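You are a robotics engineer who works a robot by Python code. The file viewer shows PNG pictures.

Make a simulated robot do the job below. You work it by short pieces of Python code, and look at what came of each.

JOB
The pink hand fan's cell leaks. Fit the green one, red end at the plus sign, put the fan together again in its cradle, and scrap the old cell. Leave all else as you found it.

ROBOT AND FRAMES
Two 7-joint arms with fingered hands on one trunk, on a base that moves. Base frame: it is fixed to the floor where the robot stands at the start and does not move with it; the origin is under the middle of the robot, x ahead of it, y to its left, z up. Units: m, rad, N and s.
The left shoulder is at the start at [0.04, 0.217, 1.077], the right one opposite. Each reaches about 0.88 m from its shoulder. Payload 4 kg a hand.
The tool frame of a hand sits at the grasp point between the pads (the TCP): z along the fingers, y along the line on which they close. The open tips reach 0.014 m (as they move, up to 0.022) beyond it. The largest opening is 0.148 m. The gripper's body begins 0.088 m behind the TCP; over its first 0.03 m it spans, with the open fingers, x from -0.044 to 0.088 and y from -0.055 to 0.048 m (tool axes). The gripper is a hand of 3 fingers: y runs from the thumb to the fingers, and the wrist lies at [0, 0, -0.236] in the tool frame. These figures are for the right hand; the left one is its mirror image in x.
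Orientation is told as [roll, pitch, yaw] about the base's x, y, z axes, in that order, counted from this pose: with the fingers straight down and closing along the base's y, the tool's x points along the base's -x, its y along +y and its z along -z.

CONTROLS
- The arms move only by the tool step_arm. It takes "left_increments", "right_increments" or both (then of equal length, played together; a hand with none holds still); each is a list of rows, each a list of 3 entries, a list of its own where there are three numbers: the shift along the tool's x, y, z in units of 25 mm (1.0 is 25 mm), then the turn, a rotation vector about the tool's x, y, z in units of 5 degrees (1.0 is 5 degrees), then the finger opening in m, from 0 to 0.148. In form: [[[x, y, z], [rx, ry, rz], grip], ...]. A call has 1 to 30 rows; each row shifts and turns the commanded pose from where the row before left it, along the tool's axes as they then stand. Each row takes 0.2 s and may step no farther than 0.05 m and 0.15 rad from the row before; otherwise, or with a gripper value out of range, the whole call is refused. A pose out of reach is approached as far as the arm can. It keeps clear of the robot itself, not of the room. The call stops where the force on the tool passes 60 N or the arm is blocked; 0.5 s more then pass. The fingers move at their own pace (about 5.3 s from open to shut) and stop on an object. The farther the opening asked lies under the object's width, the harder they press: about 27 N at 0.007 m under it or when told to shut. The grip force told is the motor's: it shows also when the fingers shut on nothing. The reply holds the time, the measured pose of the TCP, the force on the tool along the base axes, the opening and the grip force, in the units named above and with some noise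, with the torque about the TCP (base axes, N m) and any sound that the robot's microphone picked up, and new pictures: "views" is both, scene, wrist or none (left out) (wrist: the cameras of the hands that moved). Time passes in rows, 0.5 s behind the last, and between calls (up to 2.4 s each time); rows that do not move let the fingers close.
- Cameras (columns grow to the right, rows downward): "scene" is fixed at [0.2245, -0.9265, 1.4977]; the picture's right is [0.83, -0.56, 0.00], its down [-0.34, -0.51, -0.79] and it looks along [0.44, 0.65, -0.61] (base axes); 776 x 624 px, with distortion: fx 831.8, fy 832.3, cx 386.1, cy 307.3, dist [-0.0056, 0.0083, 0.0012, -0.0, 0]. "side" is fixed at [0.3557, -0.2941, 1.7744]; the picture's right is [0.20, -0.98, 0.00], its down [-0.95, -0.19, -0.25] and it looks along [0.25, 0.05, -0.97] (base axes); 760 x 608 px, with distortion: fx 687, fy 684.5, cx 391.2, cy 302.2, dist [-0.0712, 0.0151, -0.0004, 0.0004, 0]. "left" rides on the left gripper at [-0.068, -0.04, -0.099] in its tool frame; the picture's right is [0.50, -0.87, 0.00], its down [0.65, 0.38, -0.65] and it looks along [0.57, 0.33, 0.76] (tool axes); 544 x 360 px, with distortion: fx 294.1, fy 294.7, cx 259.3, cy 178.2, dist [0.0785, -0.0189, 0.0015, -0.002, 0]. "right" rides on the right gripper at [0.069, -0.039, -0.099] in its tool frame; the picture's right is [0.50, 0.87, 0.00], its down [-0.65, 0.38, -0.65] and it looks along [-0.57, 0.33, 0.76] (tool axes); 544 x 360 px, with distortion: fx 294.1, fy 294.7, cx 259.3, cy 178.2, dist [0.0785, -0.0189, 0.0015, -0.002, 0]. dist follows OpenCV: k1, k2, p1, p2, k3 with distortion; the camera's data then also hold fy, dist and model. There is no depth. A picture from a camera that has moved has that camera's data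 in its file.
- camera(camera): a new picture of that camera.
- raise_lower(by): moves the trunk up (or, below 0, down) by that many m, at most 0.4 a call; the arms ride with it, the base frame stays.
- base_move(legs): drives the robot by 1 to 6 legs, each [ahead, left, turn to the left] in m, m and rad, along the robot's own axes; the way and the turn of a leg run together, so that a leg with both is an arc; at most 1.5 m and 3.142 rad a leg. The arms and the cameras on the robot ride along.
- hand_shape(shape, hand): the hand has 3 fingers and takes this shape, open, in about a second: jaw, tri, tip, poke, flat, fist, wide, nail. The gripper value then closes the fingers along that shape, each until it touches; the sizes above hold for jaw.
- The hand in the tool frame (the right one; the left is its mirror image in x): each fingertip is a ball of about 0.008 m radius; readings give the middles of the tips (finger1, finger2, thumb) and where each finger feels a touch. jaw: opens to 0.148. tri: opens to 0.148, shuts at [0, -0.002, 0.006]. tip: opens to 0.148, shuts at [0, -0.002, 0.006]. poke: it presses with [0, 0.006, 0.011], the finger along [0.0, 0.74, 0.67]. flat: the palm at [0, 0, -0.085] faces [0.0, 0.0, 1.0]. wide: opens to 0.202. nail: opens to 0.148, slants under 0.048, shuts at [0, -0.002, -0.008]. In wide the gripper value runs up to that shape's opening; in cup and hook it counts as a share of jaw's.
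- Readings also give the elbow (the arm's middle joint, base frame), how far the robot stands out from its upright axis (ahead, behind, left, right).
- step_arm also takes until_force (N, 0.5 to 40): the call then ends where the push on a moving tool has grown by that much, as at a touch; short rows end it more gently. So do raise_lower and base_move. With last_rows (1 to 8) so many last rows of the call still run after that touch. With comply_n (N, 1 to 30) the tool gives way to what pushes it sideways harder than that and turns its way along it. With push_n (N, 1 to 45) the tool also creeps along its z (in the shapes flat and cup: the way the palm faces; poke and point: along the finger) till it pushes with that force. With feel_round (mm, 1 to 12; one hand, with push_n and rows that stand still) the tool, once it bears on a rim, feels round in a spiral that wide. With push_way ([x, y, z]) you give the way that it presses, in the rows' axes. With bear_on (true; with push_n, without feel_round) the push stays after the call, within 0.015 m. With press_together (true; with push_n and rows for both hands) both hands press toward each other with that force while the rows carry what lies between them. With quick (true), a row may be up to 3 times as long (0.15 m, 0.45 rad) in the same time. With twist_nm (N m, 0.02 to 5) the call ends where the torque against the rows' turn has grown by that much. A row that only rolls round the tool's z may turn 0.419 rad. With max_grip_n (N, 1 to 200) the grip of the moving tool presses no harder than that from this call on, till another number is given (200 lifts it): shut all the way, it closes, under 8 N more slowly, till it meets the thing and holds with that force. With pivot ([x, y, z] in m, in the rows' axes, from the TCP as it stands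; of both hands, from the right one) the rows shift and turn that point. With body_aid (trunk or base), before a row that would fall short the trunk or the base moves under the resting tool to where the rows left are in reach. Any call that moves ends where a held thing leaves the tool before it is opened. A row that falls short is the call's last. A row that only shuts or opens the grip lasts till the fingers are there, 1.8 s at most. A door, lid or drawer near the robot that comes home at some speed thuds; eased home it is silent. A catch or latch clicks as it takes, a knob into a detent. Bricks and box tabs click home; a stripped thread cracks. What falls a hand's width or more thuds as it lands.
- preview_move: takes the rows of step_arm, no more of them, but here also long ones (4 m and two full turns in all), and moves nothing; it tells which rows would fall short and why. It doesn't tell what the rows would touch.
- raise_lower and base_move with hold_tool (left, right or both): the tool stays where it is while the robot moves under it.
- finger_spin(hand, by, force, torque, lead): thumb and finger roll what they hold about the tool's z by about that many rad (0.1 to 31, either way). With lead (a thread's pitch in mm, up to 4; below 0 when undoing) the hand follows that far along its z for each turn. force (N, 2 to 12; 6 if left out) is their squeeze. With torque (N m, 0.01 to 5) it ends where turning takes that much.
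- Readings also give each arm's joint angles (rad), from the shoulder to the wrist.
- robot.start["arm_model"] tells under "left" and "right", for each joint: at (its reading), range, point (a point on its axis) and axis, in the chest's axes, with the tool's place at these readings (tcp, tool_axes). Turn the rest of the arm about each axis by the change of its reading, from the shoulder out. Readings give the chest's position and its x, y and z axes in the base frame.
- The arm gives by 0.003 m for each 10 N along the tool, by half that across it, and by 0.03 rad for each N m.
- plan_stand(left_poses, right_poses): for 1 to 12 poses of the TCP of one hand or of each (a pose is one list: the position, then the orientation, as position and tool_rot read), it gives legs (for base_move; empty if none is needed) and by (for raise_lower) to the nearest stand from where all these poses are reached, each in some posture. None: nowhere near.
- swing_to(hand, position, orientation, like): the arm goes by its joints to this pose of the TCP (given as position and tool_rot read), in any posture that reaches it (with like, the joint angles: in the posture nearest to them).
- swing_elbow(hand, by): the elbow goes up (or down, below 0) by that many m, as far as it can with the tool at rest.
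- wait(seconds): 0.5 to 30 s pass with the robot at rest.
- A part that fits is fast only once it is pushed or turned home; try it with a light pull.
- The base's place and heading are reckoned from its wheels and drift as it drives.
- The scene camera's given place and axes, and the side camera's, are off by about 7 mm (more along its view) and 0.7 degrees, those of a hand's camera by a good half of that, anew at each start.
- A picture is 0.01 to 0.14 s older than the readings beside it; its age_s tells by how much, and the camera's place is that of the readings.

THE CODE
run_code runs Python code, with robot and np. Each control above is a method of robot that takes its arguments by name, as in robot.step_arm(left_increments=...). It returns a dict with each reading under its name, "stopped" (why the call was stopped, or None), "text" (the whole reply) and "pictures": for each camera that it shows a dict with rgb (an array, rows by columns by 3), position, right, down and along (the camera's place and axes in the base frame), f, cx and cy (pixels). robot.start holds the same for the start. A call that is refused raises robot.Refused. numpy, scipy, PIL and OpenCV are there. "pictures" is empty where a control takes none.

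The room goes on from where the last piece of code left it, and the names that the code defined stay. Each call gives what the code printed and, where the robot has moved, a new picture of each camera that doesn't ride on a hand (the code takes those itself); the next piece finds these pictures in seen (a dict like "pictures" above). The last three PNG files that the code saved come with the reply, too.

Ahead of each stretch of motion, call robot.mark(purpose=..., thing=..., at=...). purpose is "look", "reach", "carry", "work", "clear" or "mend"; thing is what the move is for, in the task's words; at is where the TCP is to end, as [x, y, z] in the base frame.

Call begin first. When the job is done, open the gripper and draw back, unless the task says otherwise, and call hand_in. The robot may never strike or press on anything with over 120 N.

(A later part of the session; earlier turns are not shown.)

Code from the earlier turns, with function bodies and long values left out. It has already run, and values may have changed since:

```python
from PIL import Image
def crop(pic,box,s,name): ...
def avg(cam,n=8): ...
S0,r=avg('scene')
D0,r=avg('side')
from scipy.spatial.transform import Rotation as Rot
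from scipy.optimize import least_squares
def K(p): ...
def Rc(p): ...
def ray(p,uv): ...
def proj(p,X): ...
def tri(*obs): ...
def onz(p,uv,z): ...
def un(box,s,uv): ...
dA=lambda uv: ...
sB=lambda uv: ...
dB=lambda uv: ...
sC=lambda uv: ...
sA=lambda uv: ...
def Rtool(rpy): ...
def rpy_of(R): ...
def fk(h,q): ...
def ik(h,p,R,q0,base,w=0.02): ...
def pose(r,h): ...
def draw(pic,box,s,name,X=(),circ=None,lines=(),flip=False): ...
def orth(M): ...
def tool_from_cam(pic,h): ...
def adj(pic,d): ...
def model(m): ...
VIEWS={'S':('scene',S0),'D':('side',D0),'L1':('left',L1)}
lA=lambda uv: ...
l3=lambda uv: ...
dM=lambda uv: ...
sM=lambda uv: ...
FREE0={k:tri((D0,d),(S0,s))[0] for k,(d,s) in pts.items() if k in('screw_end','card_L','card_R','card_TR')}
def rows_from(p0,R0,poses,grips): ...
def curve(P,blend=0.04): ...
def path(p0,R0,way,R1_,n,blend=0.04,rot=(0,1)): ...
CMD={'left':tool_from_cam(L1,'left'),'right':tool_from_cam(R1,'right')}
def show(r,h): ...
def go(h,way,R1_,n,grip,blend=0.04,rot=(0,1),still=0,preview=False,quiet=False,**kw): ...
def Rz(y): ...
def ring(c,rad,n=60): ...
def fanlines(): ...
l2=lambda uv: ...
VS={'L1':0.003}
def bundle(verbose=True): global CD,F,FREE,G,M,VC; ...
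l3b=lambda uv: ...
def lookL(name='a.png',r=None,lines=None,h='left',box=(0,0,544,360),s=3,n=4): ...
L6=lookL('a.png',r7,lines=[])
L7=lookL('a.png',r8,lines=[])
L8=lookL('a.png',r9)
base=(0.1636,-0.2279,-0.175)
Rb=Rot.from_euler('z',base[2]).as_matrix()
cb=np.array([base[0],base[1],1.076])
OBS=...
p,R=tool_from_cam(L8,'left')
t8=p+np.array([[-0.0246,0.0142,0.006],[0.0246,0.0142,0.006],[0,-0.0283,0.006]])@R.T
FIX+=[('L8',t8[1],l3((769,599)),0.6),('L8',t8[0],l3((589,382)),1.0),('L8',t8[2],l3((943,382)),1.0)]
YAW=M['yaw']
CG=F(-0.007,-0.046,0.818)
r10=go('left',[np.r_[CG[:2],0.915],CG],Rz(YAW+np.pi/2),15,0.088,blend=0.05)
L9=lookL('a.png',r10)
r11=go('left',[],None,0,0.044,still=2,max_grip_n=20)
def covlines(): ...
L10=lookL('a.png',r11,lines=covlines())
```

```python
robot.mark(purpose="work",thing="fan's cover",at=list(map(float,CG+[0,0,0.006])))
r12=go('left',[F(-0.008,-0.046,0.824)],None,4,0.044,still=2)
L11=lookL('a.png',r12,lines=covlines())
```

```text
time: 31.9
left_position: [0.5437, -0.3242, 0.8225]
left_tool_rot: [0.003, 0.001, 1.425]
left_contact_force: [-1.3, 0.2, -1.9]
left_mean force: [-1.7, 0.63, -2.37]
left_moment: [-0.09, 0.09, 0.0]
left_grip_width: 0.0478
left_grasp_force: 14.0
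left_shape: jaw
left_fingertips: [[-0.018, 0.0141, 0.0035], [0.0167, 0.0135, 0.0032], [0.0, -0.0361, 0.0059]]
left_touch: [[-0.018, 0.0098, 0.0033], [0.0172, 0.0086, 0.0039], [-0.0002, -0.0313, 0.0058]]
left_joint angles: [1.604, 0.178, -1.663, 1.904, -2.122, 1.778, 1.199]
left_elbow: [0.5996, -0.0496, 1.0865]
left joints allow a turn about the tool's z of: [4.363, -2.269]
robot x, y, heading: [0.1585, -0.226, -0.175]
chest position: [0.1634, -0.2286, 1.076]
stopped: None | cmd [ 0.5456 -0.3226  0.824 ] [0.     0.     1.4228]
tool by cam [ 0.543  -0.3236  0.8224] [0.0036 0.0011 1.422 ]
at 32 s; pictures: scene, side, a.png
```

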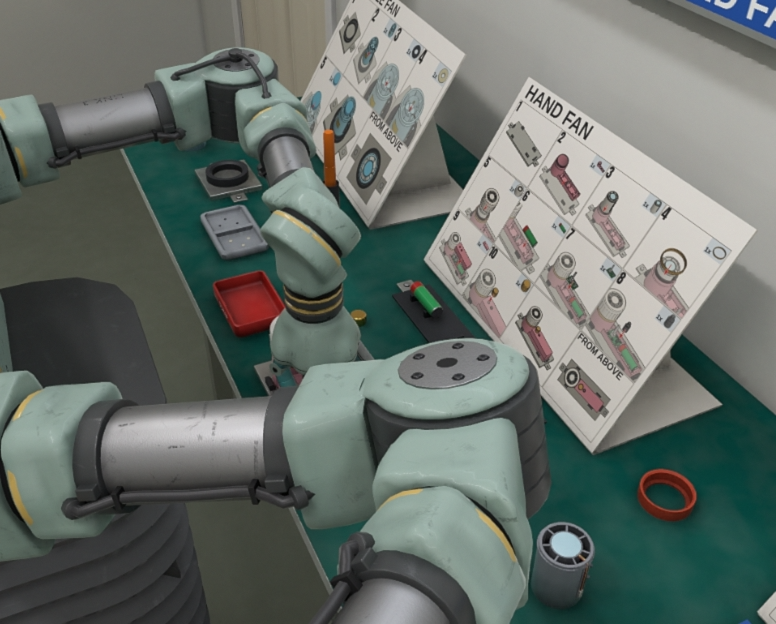

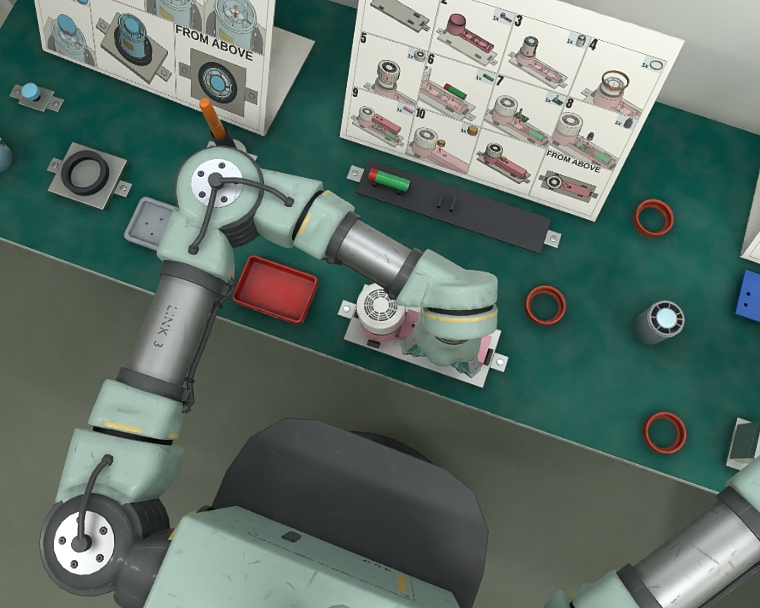

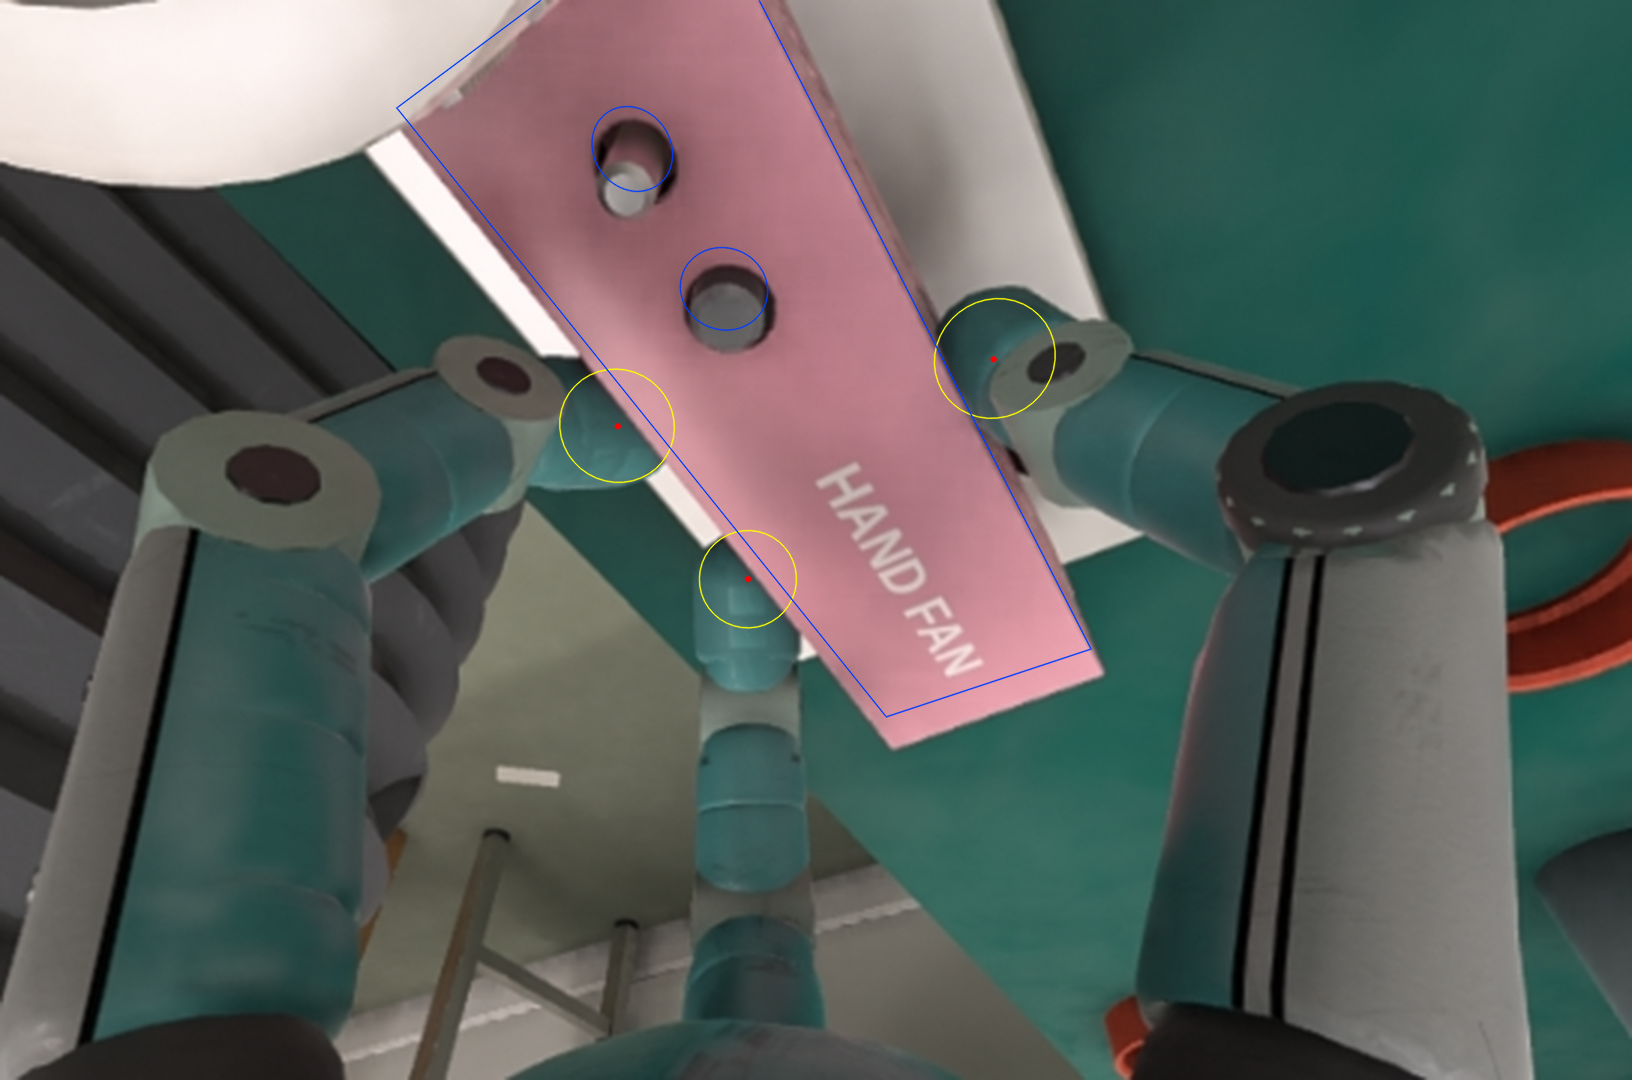

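```python
def pnp(cam,P3,uv,x0=np.zeros(6),prior=None):
    Rf=Rot.from_euler('z',M['yaw']).as_matrix();o=F(0,0,M['zc'])
    def X(x): return o+(Rot.from_rotvec(x[3:]).apply(P3)+x[:3])@Rf.T
    def f(x):
        e=(proj(cam,X(x))-uv).ravel()
        return e if prior is None else np.r_[e,(x-x0)*0.4/np.array(prior)]
    s=least_squares(f,x0,x_scale=0.001);return s.x,np.abs(s.fun).max()
P3=np.array([[0,0,0],[0,M['vb'],0],[-M['cw'],M['cv0'],0],[M['cw'],M['cv0'],0],[0,-0.0493,0.0005]])
U={'L9':[(610,186),(707,326),(872,745),(1080,679),(819,501)],'L10':[(624,180),(721,323),(887,748),(1097,675),(834,498)],'L11':[(635,162),(730,307),(892,749),(1104,674),(841,489)]}
for k,L in (('L9',L9),('L10',L10),('L11',L11)):
    print(k,pnp(adj(L,CD['left']),P3[:4],np.array([l3(u) for u in U[k][:4]])))
    print('  plate corner',proj(adj(L,CD['left']),model(M)[0]['pl_end_far'])*3+1)
D11,_=avg('side',6);S11,_=avg('scene',6)
def two(a,b,box,s,name):
    A=[np.array(Image.fromarray(x['rgb']).crop(box).resize((int((box[2]-box[0])*s),int((box[3]-box[1])*s)),Image.LANCZOS)) for x in (a,b)]
    Image.fromarray(np.hstack(A) if A[0].shape[1]<A[0].shape[0]*1.2 else np.vstack(A)).save(name)
two(D0,D11,(330,275,520,395),6,'a.png');two(S0,S11,(245,305,335,405),8,'b.png')
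```

```text
L9 (array([ 0.0015, -0.0005,  0.0021,  0.0234,  0.0036, -0.0124]), np.float64(0.16588651817869504))
  plate corner [[1176.6617  537.7932]]
L10 (array([ 0.0033, -0.0004,  0.0035,  0.0276,  0.0332, -0.0055]), np.float64(0.05052031887856856))
  plate corner [[1178.6483  537.1372]]
L11 (array([ 0.0014,  0.    ,  0.0058, -0.0085,  0.0448, -0.0067]), np.float64(0.1400206826582462))
  plate corner [[1185.6114  512.8448]]
at 32 s; pictures: a.png, b.png
```

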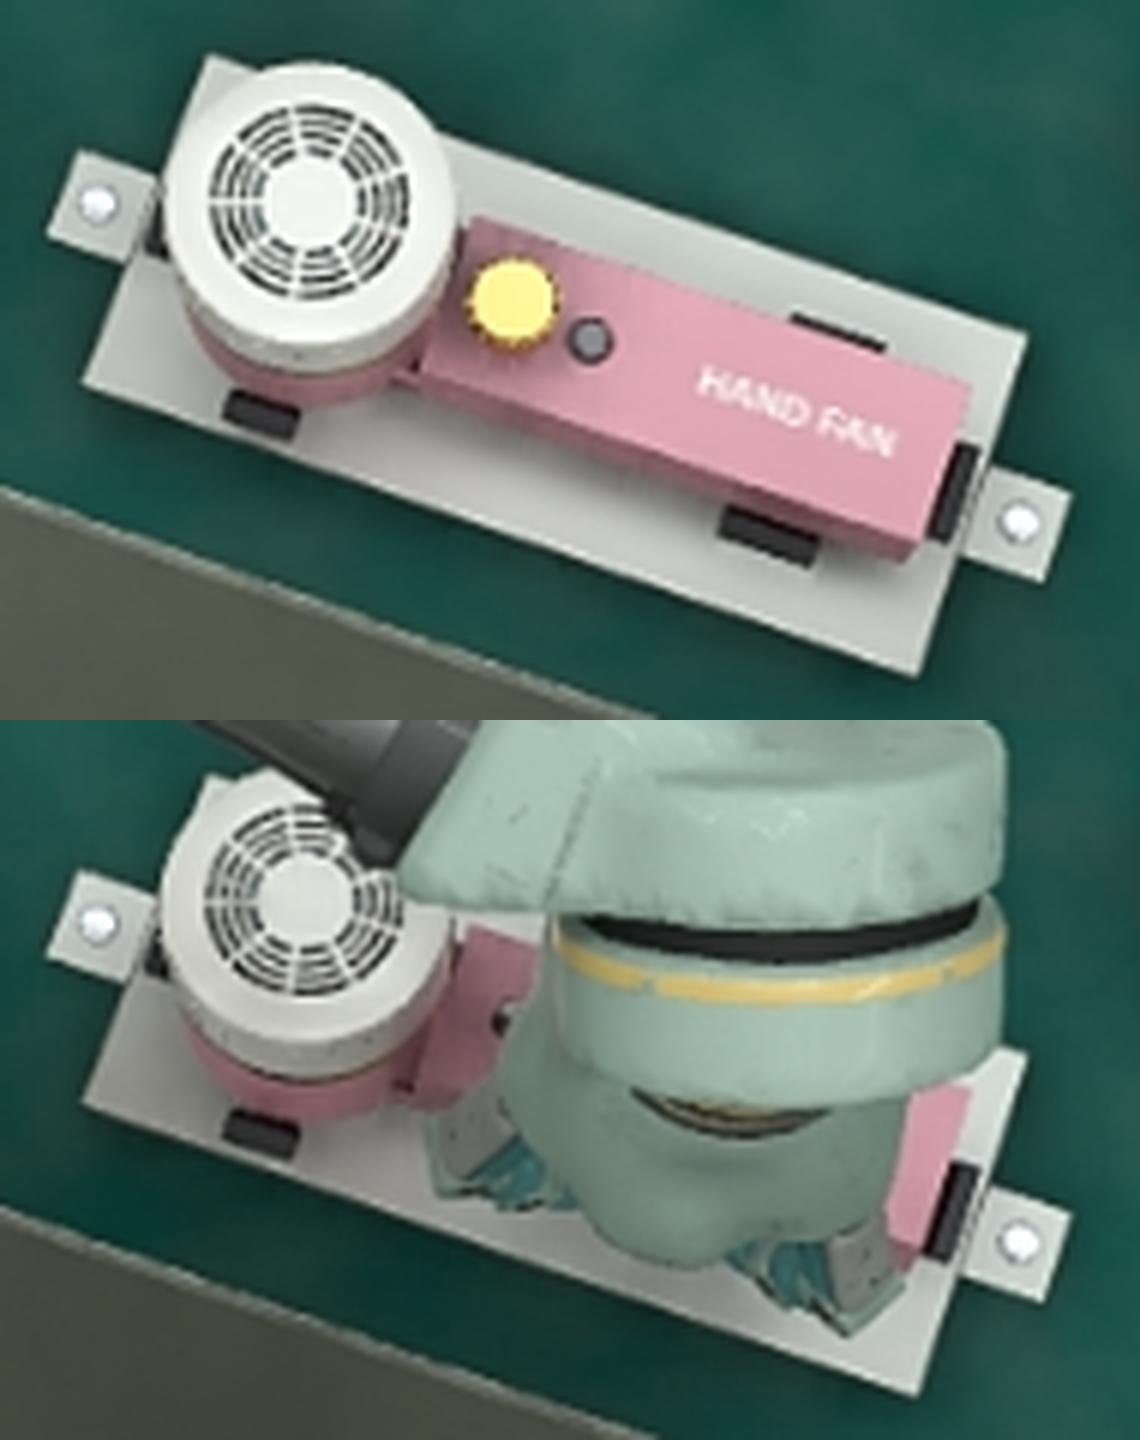

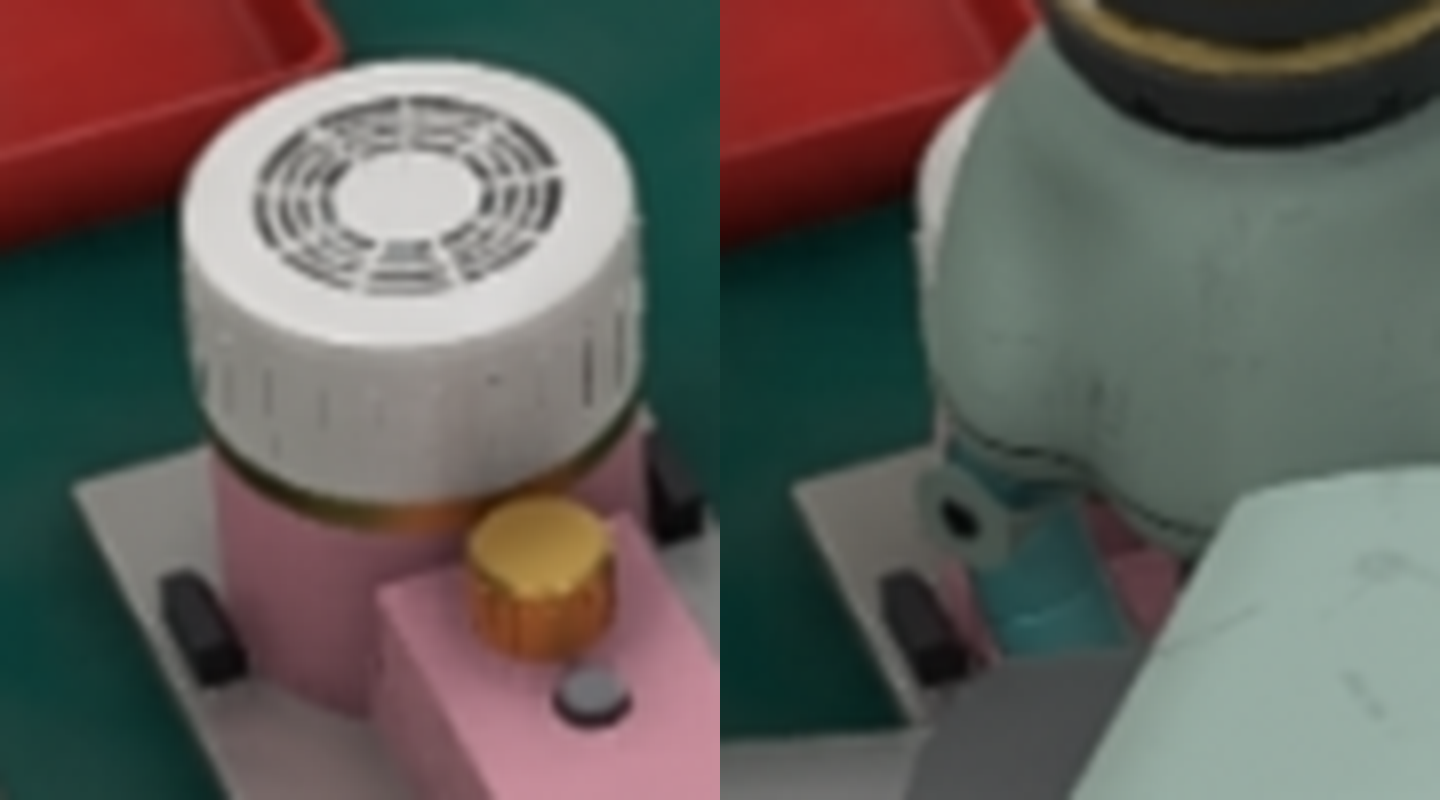

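```python
uax=F(1,0,0)-F(0,0,0);vax=F(0,1,0)-F(0,0,0)
RH=Rot.from_rotvec(-uax*np.radians(38)).as_matrix()@Rz(YAW+np.pi/2)
print('tool z',RH[:,2])
robot.mark(purpose="clear",thing="fan's cover",at=list(map(float,F(-0.009,-0.046,0.8175))))
p0,R0_=CMD['left']; pd=F(-0.009,-0.046,0.8175)
ps=path(p0,R0_,[pd],R0_,3)+[(pd,R0_)]*2
r13=robot.step_arm(left_increments=rows_from(p0,R0_,ps,[0.044]*4+[0.07]));CMD['left']=ps[-1];show(r13,'left')
L12=lookL('a.png',r13,lines=covlines())
HP=F(0,0.044,0.892)
go('left',[F(-0.009,-0.046,0.905),F(0,0.044,0.905),HP],RH,16,0.0,rot=(0.3,1),preview=True)
q=np.array(r13['left_joint angles']);print(ik('left',HP,RH,q,base))
```

```text
tool z [-0.0908 -0.6089 -0.788 ]
time: 34.2
left_position: [0.5444, -0.3239, 0.8179]
left_tool_rot: [0.0, -0.001, 1.422]
left_contact_force: [0.3, -0.1, 0.1]
left_mean force: [-1.1, 0.13, 0.28]
left_moment: [0.01, -0.02, -0.03]
left_grip_width: 0.0705
left_grasp_force: 0.0
left_shape: jaw
left_fingertips: [[-0.0377, 0.0213, 0.0066], [0.0376, 0.0228, 0.0068], [0.0001, -0.0443, 0.0059]]
left_joint angles: [1.597, 0.176, -1.67, 1.902, -2.131, 1.772, 1.203]
left_elbow: [0.6023, -0.0486, 1.0836]
left joints allow a turn about the tool's z of: [4.363, -2.269]
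robot x, y, heading: [0.1585, -0.226, -0.175]
chest position: [0.1634, -0.2288, 1.076]
stopped: None | cmd [ 0.5446 -0.3225  0.8175] [0.     0.     1.4228]
tool by cam [ 0.5449 -0.3235  0.8164] [ 0.001  -0.0011  1.4224]
every row is in reach
left fingertips at the last pose, as now bent (base frame): [[0.548, -0.206, 0.864], [0.54, -0.265, 0.911], [0.609, -0.245, 0.887]]
(array([ 1.3507,  0.8217, -1.2816,  2.1808, -1.8427,  1.3138,  0.9721]), np.float64(0.0003097609094831694), array([0.541 , 0.1791, 1.0264]))
at 34 s; pictures: scene, side, a.png
```

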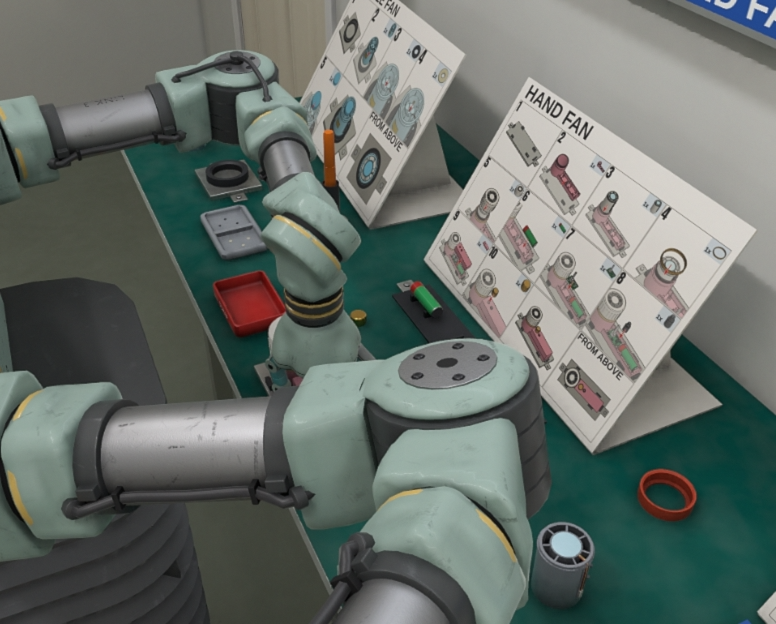

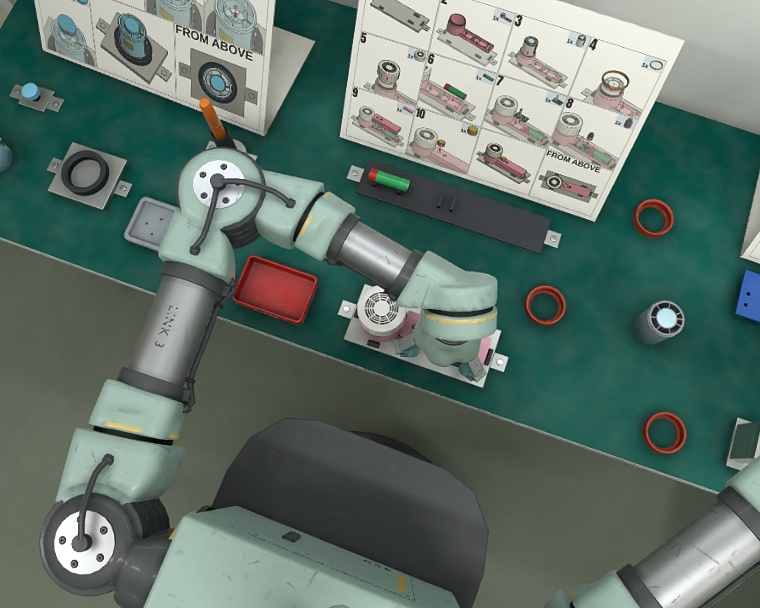

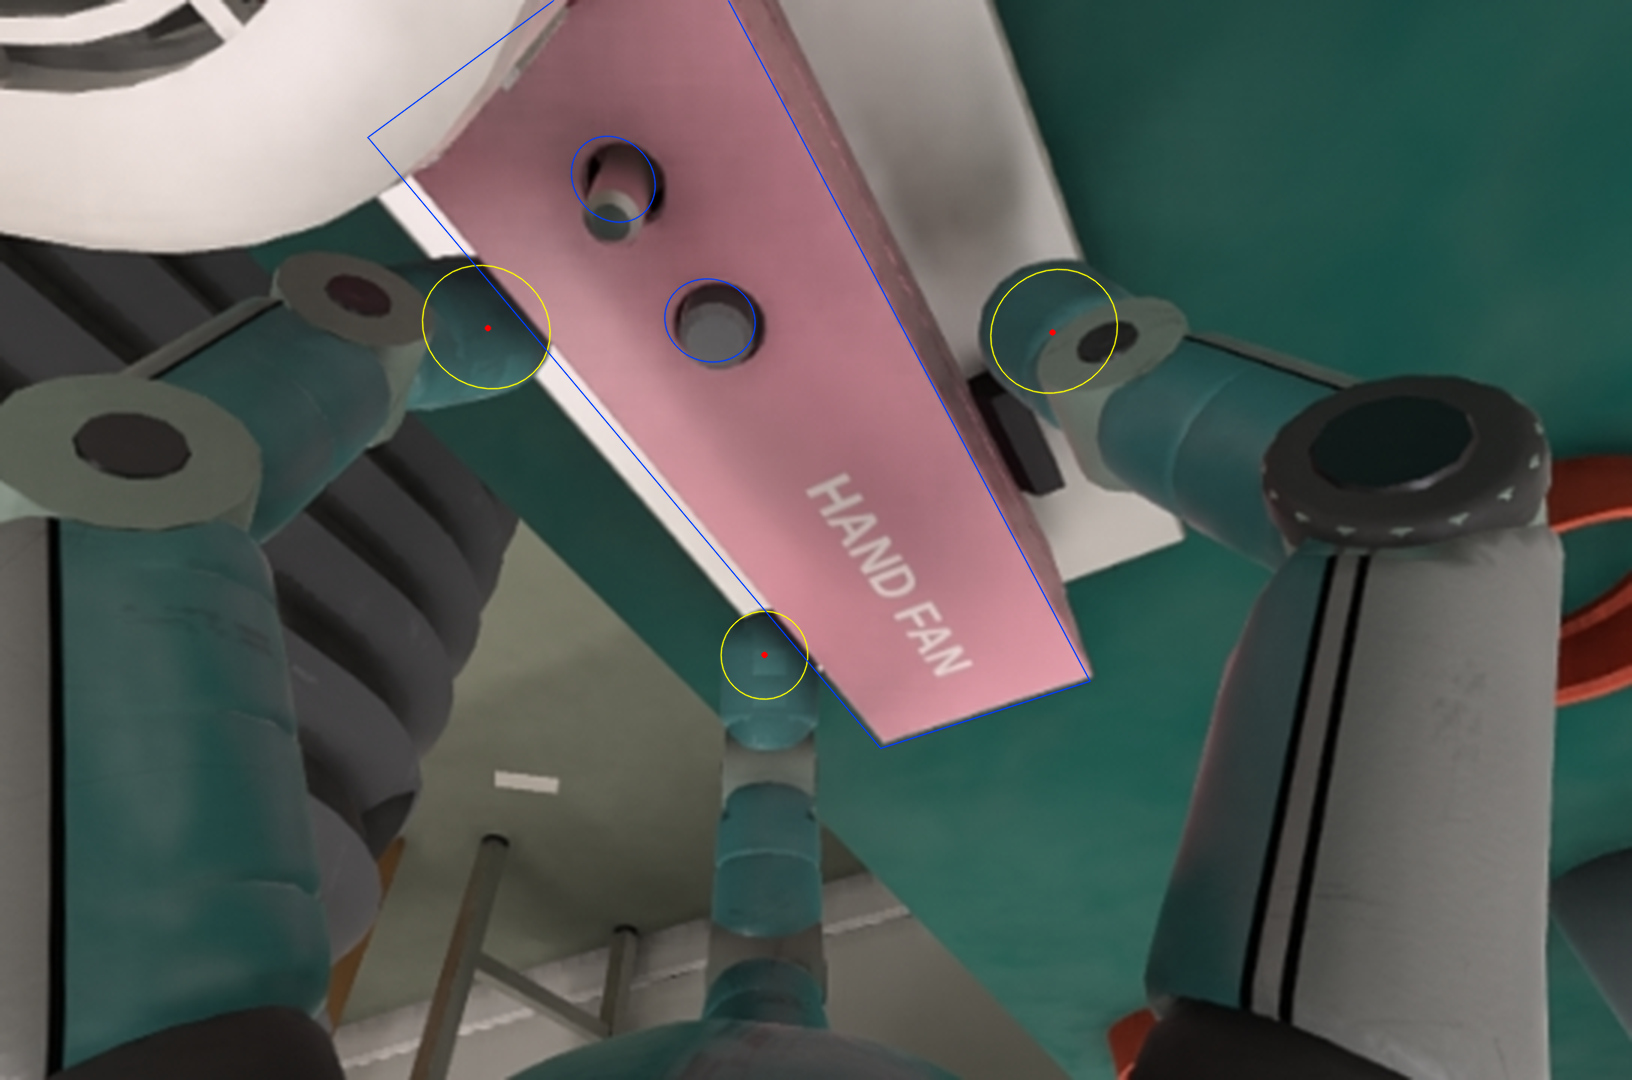

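```python
p0,R0_=CMD['left']
ps=path(p0,R0_,[F(-0.009,-0.046,0.905),F(0,0.044,0.905),HP],RH,19,0.04,(0.3,1))
gs=[0.07 if p[2]<0.855 else 0.0 for p,_ in ps]
w=0.07
for (p,R),g in zip(ps,gs):
    if g==0:w=max(0,w-0.0056)
    t=p+R@np.array([-0.866*(w/2+.008),0.5*(w/2+.008),0.006]);print(round(w,3),round(t[2]-0.009-M['zh'],3),round(np.linalg.norm((t-F(0,M['vh'],0))[:2])-0.042,3),end=' | ')
robot.mark(purpose="reach",thing="fan's head",at=list(map(float,F(0,0.044,0.878))))
r14=robot.step_arm(left_increments=rows_from(p0,R0_,ps,gs));CMD['left']=ps[-1];show(r14,'left')
L13=lookL('a.png',r14)
```

```text
0.07 -0.057 0.024 | 0.07 -0.052 0.024 | 0.07 -0.044 0.024 | 0.07 -0.033 0.024 | 0.07 -0.022 0.024 | 0.064 -0.011 0.026 | 0.059 -0.002 0.027 | 0.053 0.006 0.026 | 0.048 0.014 0.022 | 0.042 0.019 0.016 | 0.036 0.021 0.008 | 0.031 0.021 0.0 | 0.025 0.021 -0.008 | 0.02 0.022 -0.016 | 0.014 0.022 -0.024 | 0.008 0.021 -0.031 | 0.003 0.019 -0.036 | 0 0.015 -0.036 | 0 0.012 -0.036 | time: 38.6
left_position: [0.5677, -0.2359, 0.8898]
left_tool_rot: [0.003, 0.665, 1.426]
left_contact_force: [-0.4, -0.1, 0.0]
left_moment: [0.0, 0.0, 0.0]
left_grip_width: 0.0001
left_grasp_force: 2.6
left_shape: jaw
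left_fingertips: [[-0.0062, 0.0036, 0.0077], [0.0081, 0.0051, 0.0057], [0.0002, -0.0057, 0.0073]]
left_joint angles: [1.311, 0.822, -1.227, 2.192, -1.866, 1.349, 0.962]
left_elbow: [0.5378, 0.1755, 1.0163]
left joints allow a turn about the tool's z of: [4.014, -2.793]
robot x, y, heading: [0.1585, -0.226, -0.175]
chest position: [0.1629, -0.2281, 1.0762]
stopped: None | cmd [ 0.5667 -0.2348  0.892 ] [0.     0.6632 1.4228]
tool by cam [ 0.5681 -0.2352  0.8901] [0.0039 0.6643 1.4236]
at 39 s; pictures: scene, side, a.png
```

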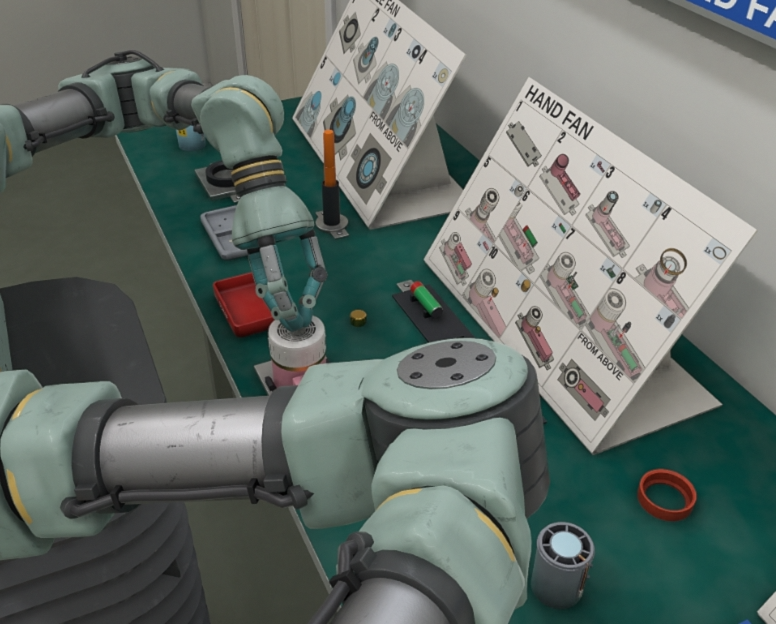

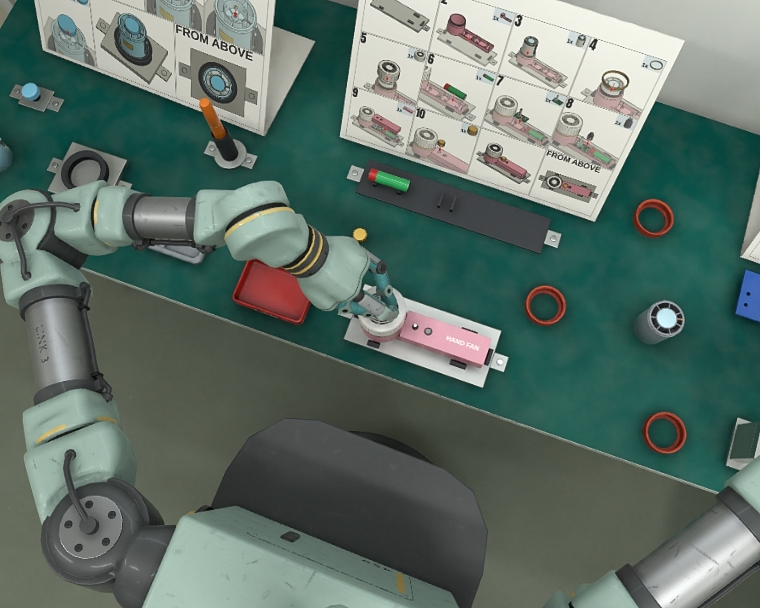

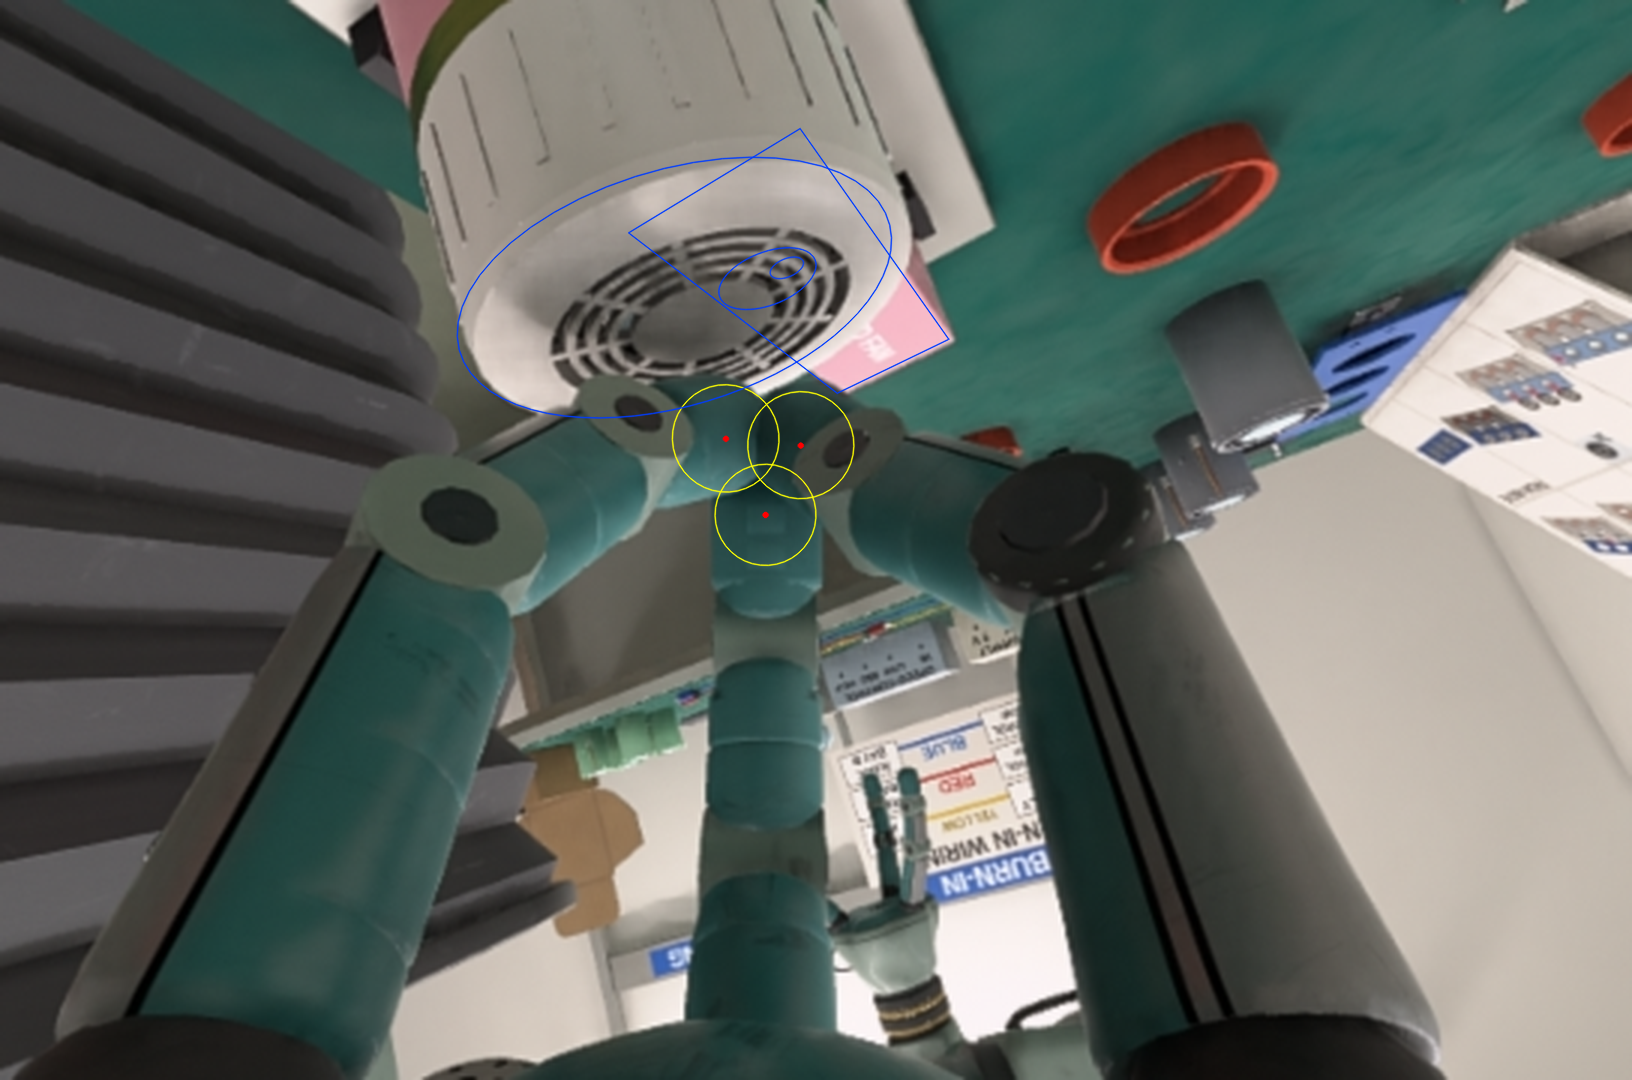

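```python
tg=F(-0.009,-0.075,0.975)
qg,e,el=ik('right',tg,Rz(YAW+np.pi/2),np.array([1.8,0.34,-1.45,1.92,-2.0,2.08,0.88]),base);print(qg,e,el)
robot.mark(purpose="reach",thing="fan's cover",at=list(map(float,F(-0.009,-0.046,0.818))))
try:
    r15=robot.swing_to(hand='right',position=list(map(float,tg)),orientation=[0,0,float(YAW+np.pi/2)],like=list(map(float,qg)))
    print(r15['text']);CMD['right']=(tg,Rz(YAW+np.pi/2))
    R2=lookL('a.png',r15,h='right',lines=covlines())
except robot.Refused as ex: print('refused',ex)
```

```text
[ 1.8171  0.4059 -1.4315  1.9674 -1.9769  2.0924  0.8575] 1.7398801254804122e-05 [ 0.4712 -0.6184  1.1675]
refused it found no way there; nothing moved
at 39 s; pictures: scene, side
```

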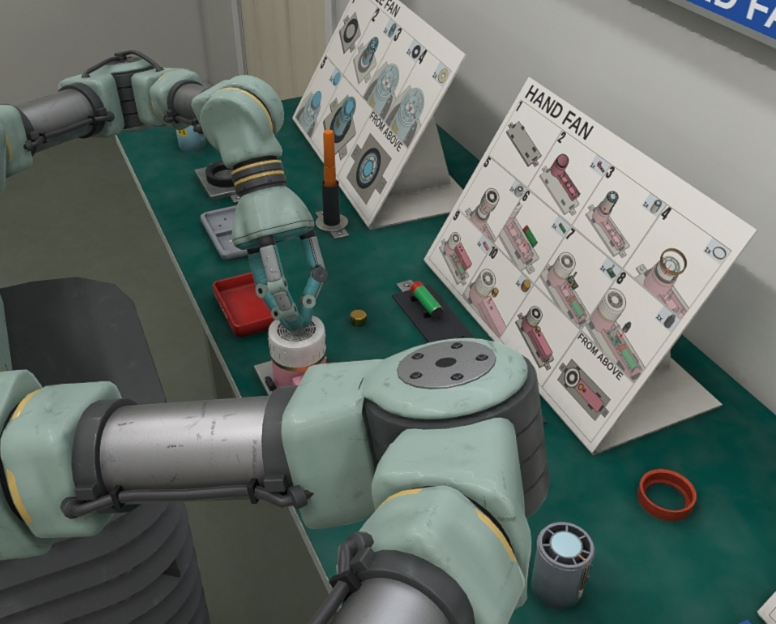

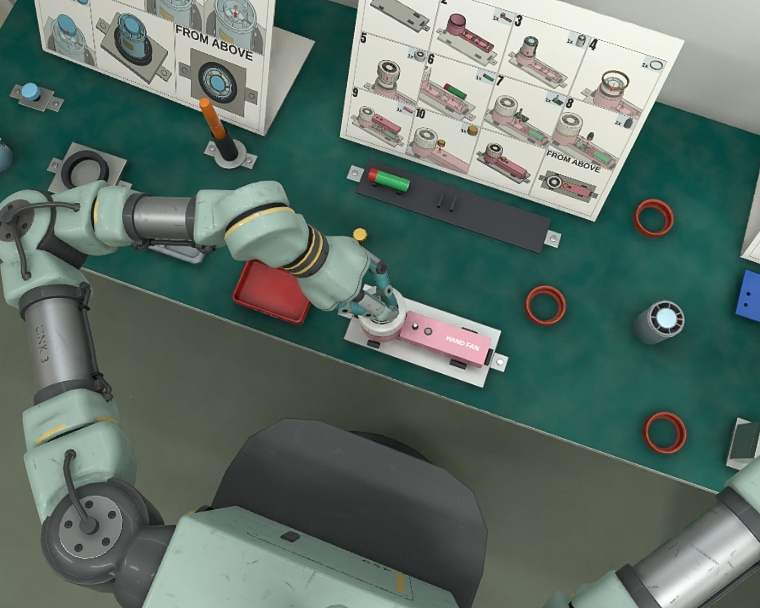

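```python
CMD['right']=pose(r14,'right')
sh=Rb@np.array([0.0354,-0.2144,0.0014])+cb;print(sh)
p0,R0_=CMD['right']
def arc(rmax,tilt,zmid,n=30,yaw1=YAW+np.pi/2,end=None,pk=0.5):
    end=F(-0.009,-0.06,0.93) if end is None else end
    a0=np.arctan2(*(p0-sh)[1::-1]);a1=np.arctan2(*(end-sh)[1::-1]);r0=np.linalg.norm((p0-sh)[:2]);r1_=np.linalg.norm((end-sh)[:2]);y0=rpy_of(R0_)[2]
    out=[]
    for t in np.linspace(0,1,n+1)[1:]:
        b=np.sin(np.pi*np.interp(t,[0,pk,1],[0,0.5,1]));a=a0+(a1-a0)*t;rr=r0+(r1_-r0)*t+b*(rmax-0.4);z=p0[2]+(end[2]-p0[2])*t+b*(zmid-0.95)
        ax=np.array([np.sin(a),-np.cos(a),0])
        out.append((np.array([sh[0]+rr*np.cos(a),sh[1]+rr*np.sin(a),z]),Rot.from_rotvec(ax*tilt*b).as_matrix()@Rz(y0+(yaw1-y0)*t)))
    return out
for rmax,tilt,zm in [(0.55,0,0.95),(0.6,0,0.92),(0.62,0,0.92),(0.7,0.4,0.95),(0.72,0.4,0.93),(0.75,0.8,0.95),(0.79,0.8,0.95),(0.6,0.8,1.1)]:
    ps=arc(rmax,tilt,zm)
    print(rmax,tilt,zm,robot.preview_move(right_increments=rows_from(p0,R0_,ps,[0.088]*30))['text'].split('\n')[0])
qr=np.array(r14['right_joint angles'])
def leg(a,b):
    o=[fk('right',a+(b-a)*t) for t in np.linspace(0,1,11)]
    T=np.array([Rb@x[0]+cb for x in o]);E=np.array([Rb@x[2][3]+cb for x in o])
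    d=(T[-1]-T[0])/np.linalg.norm(T[-1]-T[0]);return T,E,np.linalg.norm(np.cross(T-T[0],d),axis=1).max(),np.linalg.norm(np.diff(T,axis=0),axis=1).sum()
for q1,q4 in [(1.8,1.97),(1.4,1.5),(1.5,1.0),(1.2,1.7),(1.7,0.7)]:
    qm=(qr+qg)/2;qm[0]=q1;qm[3]=q4
    a,b=leg(qr,qm),leg(qm,qg);print(qm,a[0][-1],(Rb@fk('right',qm)[1])[:,2],a[1][-1],round(a[2],2),round(b[2],2),round(a[3]+b[3],2),a[0][:,2].min().round(2),b[0][:,2].min().round(2))
```

```text
[ 0.1611 -0.4452  1.0774]
0.55 0 0.95 right hand would fall short: row 22, 23, 24, 25, 26, 27, 28, 29, 30 (row 22: the arm would meet the robot's body; short by 0.027 m and 0.052 rad; another posture of the arm reaches the last pose; with body_aid the robot looks for a place from which the rows are in reach)
0.6 0 0.92 right hand would fall short: row 23, 24, 25, 26, 27, 28, 29, 30 (row 23: the arm would meet the robot's body; short by 0.036 m and 0.052 rad; another posture of the arm reaches the last pose; with body_aid the robot looks for a place from which the rows are in reach)
0.62 0 0.92 right hand would fall short: row 23, 24, 25, 26, 27, 28, 29, 30 (row 23: joint 2, 6 at its end (1 is at the shoulder); short by 0.04 m and 0.052 rad; another posture of the arm reaches the last pose; with body_aid the robot looks for a place from which the rows are in reach)
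0.7 0.4 0.95 right hand would fall short: row 24, 25, 26, 27, 28, 29, 30 (row 24: joint 2, 6 at its end (1 is at the shoulder); short by 0.04 m and 0.07 rad; another posture of the arm reaches the last pose; with body_aid the robot looks for a place from which the rows are in reach)
0.72 0.4 0.93 right hand would fall short: row 24, 25, 26, 27, 28, 29, 30 (row 24: the arm would meet the robot's body; short by 0.031 m and 0.052 rad; another posture of the arm reaches the last pose; with body_aid the robot looks for a place from which the rows are in reach)
0.75 0.8 0.95 right hand would fall short: row 24, 25, 26, 27, 28, 29, 30 (row 24: the arm would meet the robot's body; short by 0.01 m and 0.017 rad; another posture of the arm reaches the last pose; with body_aid the robot looks for a place from which the rows are in reach)
0.79 0.8 0.95 right hand would fall short: row 25, 26, 27, 28, 29, 30 (row 25: the arm would meet the robot's body; short by 0.034 m and 0.052 rad; another posture of the arm reaches the last pose; with body_aid the robot looks for a place from which the rows are in reach)
0.6 0.8 1.1 right hand would fall short: row 21, 22, 23, 24, 25, 26, 27, 28, 29, 30 (row 21: joint 2, 6 at its end (1 is at the shoulder); short by 0.016 m and 0.035 rad; another posture of the arm reaches the last pose; with body_aid the robot looks for a place from which the rows are in reach)
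[ 1.8     0.414  -0.1103  1.97   -0.7229  2.1257 -0.3873] [ 0.1982 -0.4691  1.2667] [-0.6093  0.3944 -0.688 ] [ 0.451  -0.6422  1.1844] 0.11 0.11 1.05 0.98 0.98
[ 1.4     0.414  -0.1103  1.5    -0.7229  2.1257 -0.3873] [ 0.3715 -0.5276  1.3302] [-0.8382  0.5397  0.0795] [ 0.467  -0.6453  1.0515] 0.15 0.12 1.13 0.98 0.98
[ 1.5     0.414  -0.1103  1.     -0.7229  2.1257 -0.3873] [ 0.474  -0.5994  1.399 ] [-0.7084  0.5321  0.4638] [ 0.468  -0.6454  1.0852] 0.18 0.15 1.31 0.98 0.98
[ 1.2     0.414  -0.1103  1.7    -0.7229  2.1257 -0.3873] [ 0.3628 -0.5111  1.2584] [-0.858   0.5089  0.0699] [ 0.4553 -0.6434  0.9853] 0.15 0.12 1.04 0.98 0.98
[ 1.7     0.414  -0.1103  0.7    -0.7229  2.1257 -0.3873] [ 0.4828 -0.6398  1.4684] [-0.6673  0.4842  0.566 ] [ 0.4599 -0.6438  1.152 ] 0.18 0.17 1.43 0.98 0.98
at 39 s; pictures: scene, side
```

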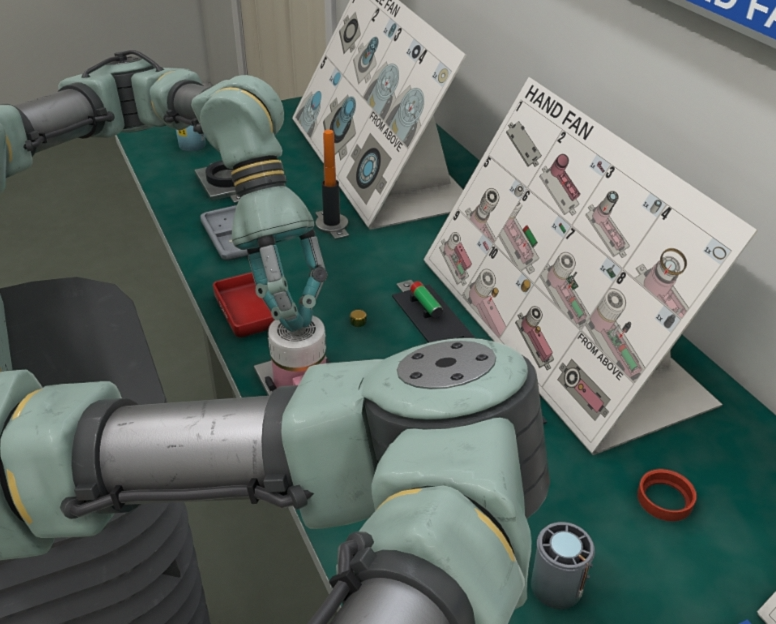

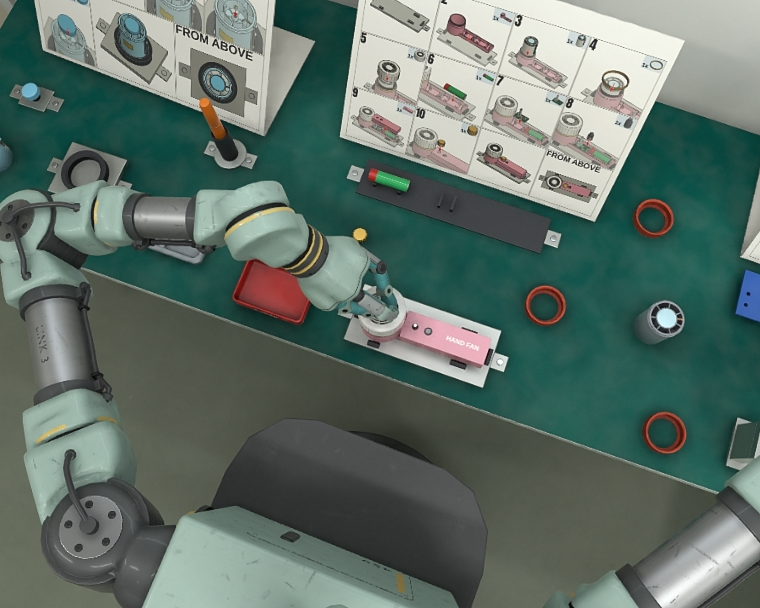

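```python
qm=(qr+qg)/2;qm[0]=1.3;qm[3]=1.6
pm,Rm,_=fk('right',qm);pm=Rb@pm+cb;Rm=Rb@Rm
a,b=leg(qr,qm),leg(qm,qg);print(pm,rpy_of(Rm),a[2],b[2]);print(np.c_[a[0],b[0]])
try:
    r15=robot.swing_to(hand='right',position=list(map(float,pm)),orientation=list(map(float,rpy_of(Rm))),like=list(map(float,qm)))
    print(r15['right_joint angles'],r15['stopped'],r15['time'],r15['left_position'])
    if not r15['stopped']:
        r16=robot.swing_to(hand='right',position=list(map(float,tg)),orientation=[0,0,float(YAW+np.pi/2)],like=list(map(float,qg)))
        print(r16['text']);CMD['right']=(tg,Rz(YAW+np.pi/2))
        R2=lookL('a.png',r16,h='right',lines=covlines())
except robot.Refused as ex: print('refused',ex)
```

```text
[ 0.3692 -0.5192  1.294 ] [-1.658  -0.5565 -2.0803] 0.15256403332505952 0.1201729376018182
[[ 0.2155 -0.8318  0.9766  0.3692 -0.5192  1.294 ]
 [ 0.1851 -0.8231  1.0141  0.3817 -0.4609  1.2813]
 [ 0.1632 -0.8095  1.0579  0.3944 -0.4094  1.2583]
 [ 0.1514 -0.7905  1.1056  0.4079 -0.3668  1.227 ]
 [ 0.1513 -0.7658  1.1547  0.4226 -0.3342  1.1899]
 [ 0.1633 -0.7355  1.2018  0.439  -0.3124  1.1494]
 [ 0.1874 -0.6998  1.2436  0.457  -0.3015  1.108 ]
 [ 0.2223 -0.6592  1.2765  0.4765 -0.301   1.0681]
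 [ 0.2662 -0.6147  1.2975  0.4973 -0.31    1.0317]
 [ 0.3163 -0.5675  1.3039  0.5188 -0.3273  1.0004]
 [ 0.3692 -0.5192  1.294   0.5403 -0.3512  0.9753]]
[2.152, 0.923, -1.794, 1.625, -0.62, 2.735, -1.902] None 45.0 [0.568, -0.2354, 0.8903]
time: 49.9
left_position: [0.5672, -0.2348, 0.8912]
left_tool_rot: [0.004, 0.666, 1.426]
left_contact_force: [-0.7, -0.3, -0.5]
left_moment: [-0.03, -0.01, -0.02]
left_grip_width: 0.0001
left_grasp_force: 2.8
left_shape: jaw
left_fingertips: [[-0.0059, 0.0039, 0.0059], [0.007, 0.0035, 0.0064], [0.0003, -0.0077, 0.0056]]
left_joint angles: [1.312, 0.824, -1.227, 2.194, -1.864, 1.351, 0.962]
left_elbow: [0.5377, 0.1799, 1.0172]
right_position: [0.5398, -0.352, 0.9763]
right_tool_rot: [0.002, 0.0, 1.424]
right_contact_force: [-0.3, -0.1, 0.1]
right_moment: [0.03, 0.01, 0.03]
right_grip_width: 0.1478
right_grasp_force: 0.1
right_shape: jaw
right_fingertips: [[0.0716, 0.0409, 0.0058], [-0.0719, 0.0409, 0.0062], [-0.0002, -0.0817, 0.0057]]
right_joint angles: [1.838, 0.403, -1.442, 1.979, -1.957, 2.075, 0.88]
right_elbow: [0.4717, -0.616, 1.1724]
trunk travel left (down, up): [-0.247, 0.259]
robot x, y, heading: [0.1585, -0.226, -0.175]
stands out: [0.488, 0.276, 0.538, 0.393]
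chest position: [0.1634, -0.2273, 1.0751]
chest axes: [[0.9849, -0.1731, -0.0044], [0.1731, 0.9849, -0.0006], [0.0044, -0.0002, 1.0]]
tool by cam [ 0.5417 -0.3512  0.9749] [0.0001 0.0014 1.4227]
at 50 s; pictures: scene, side, a.png
```

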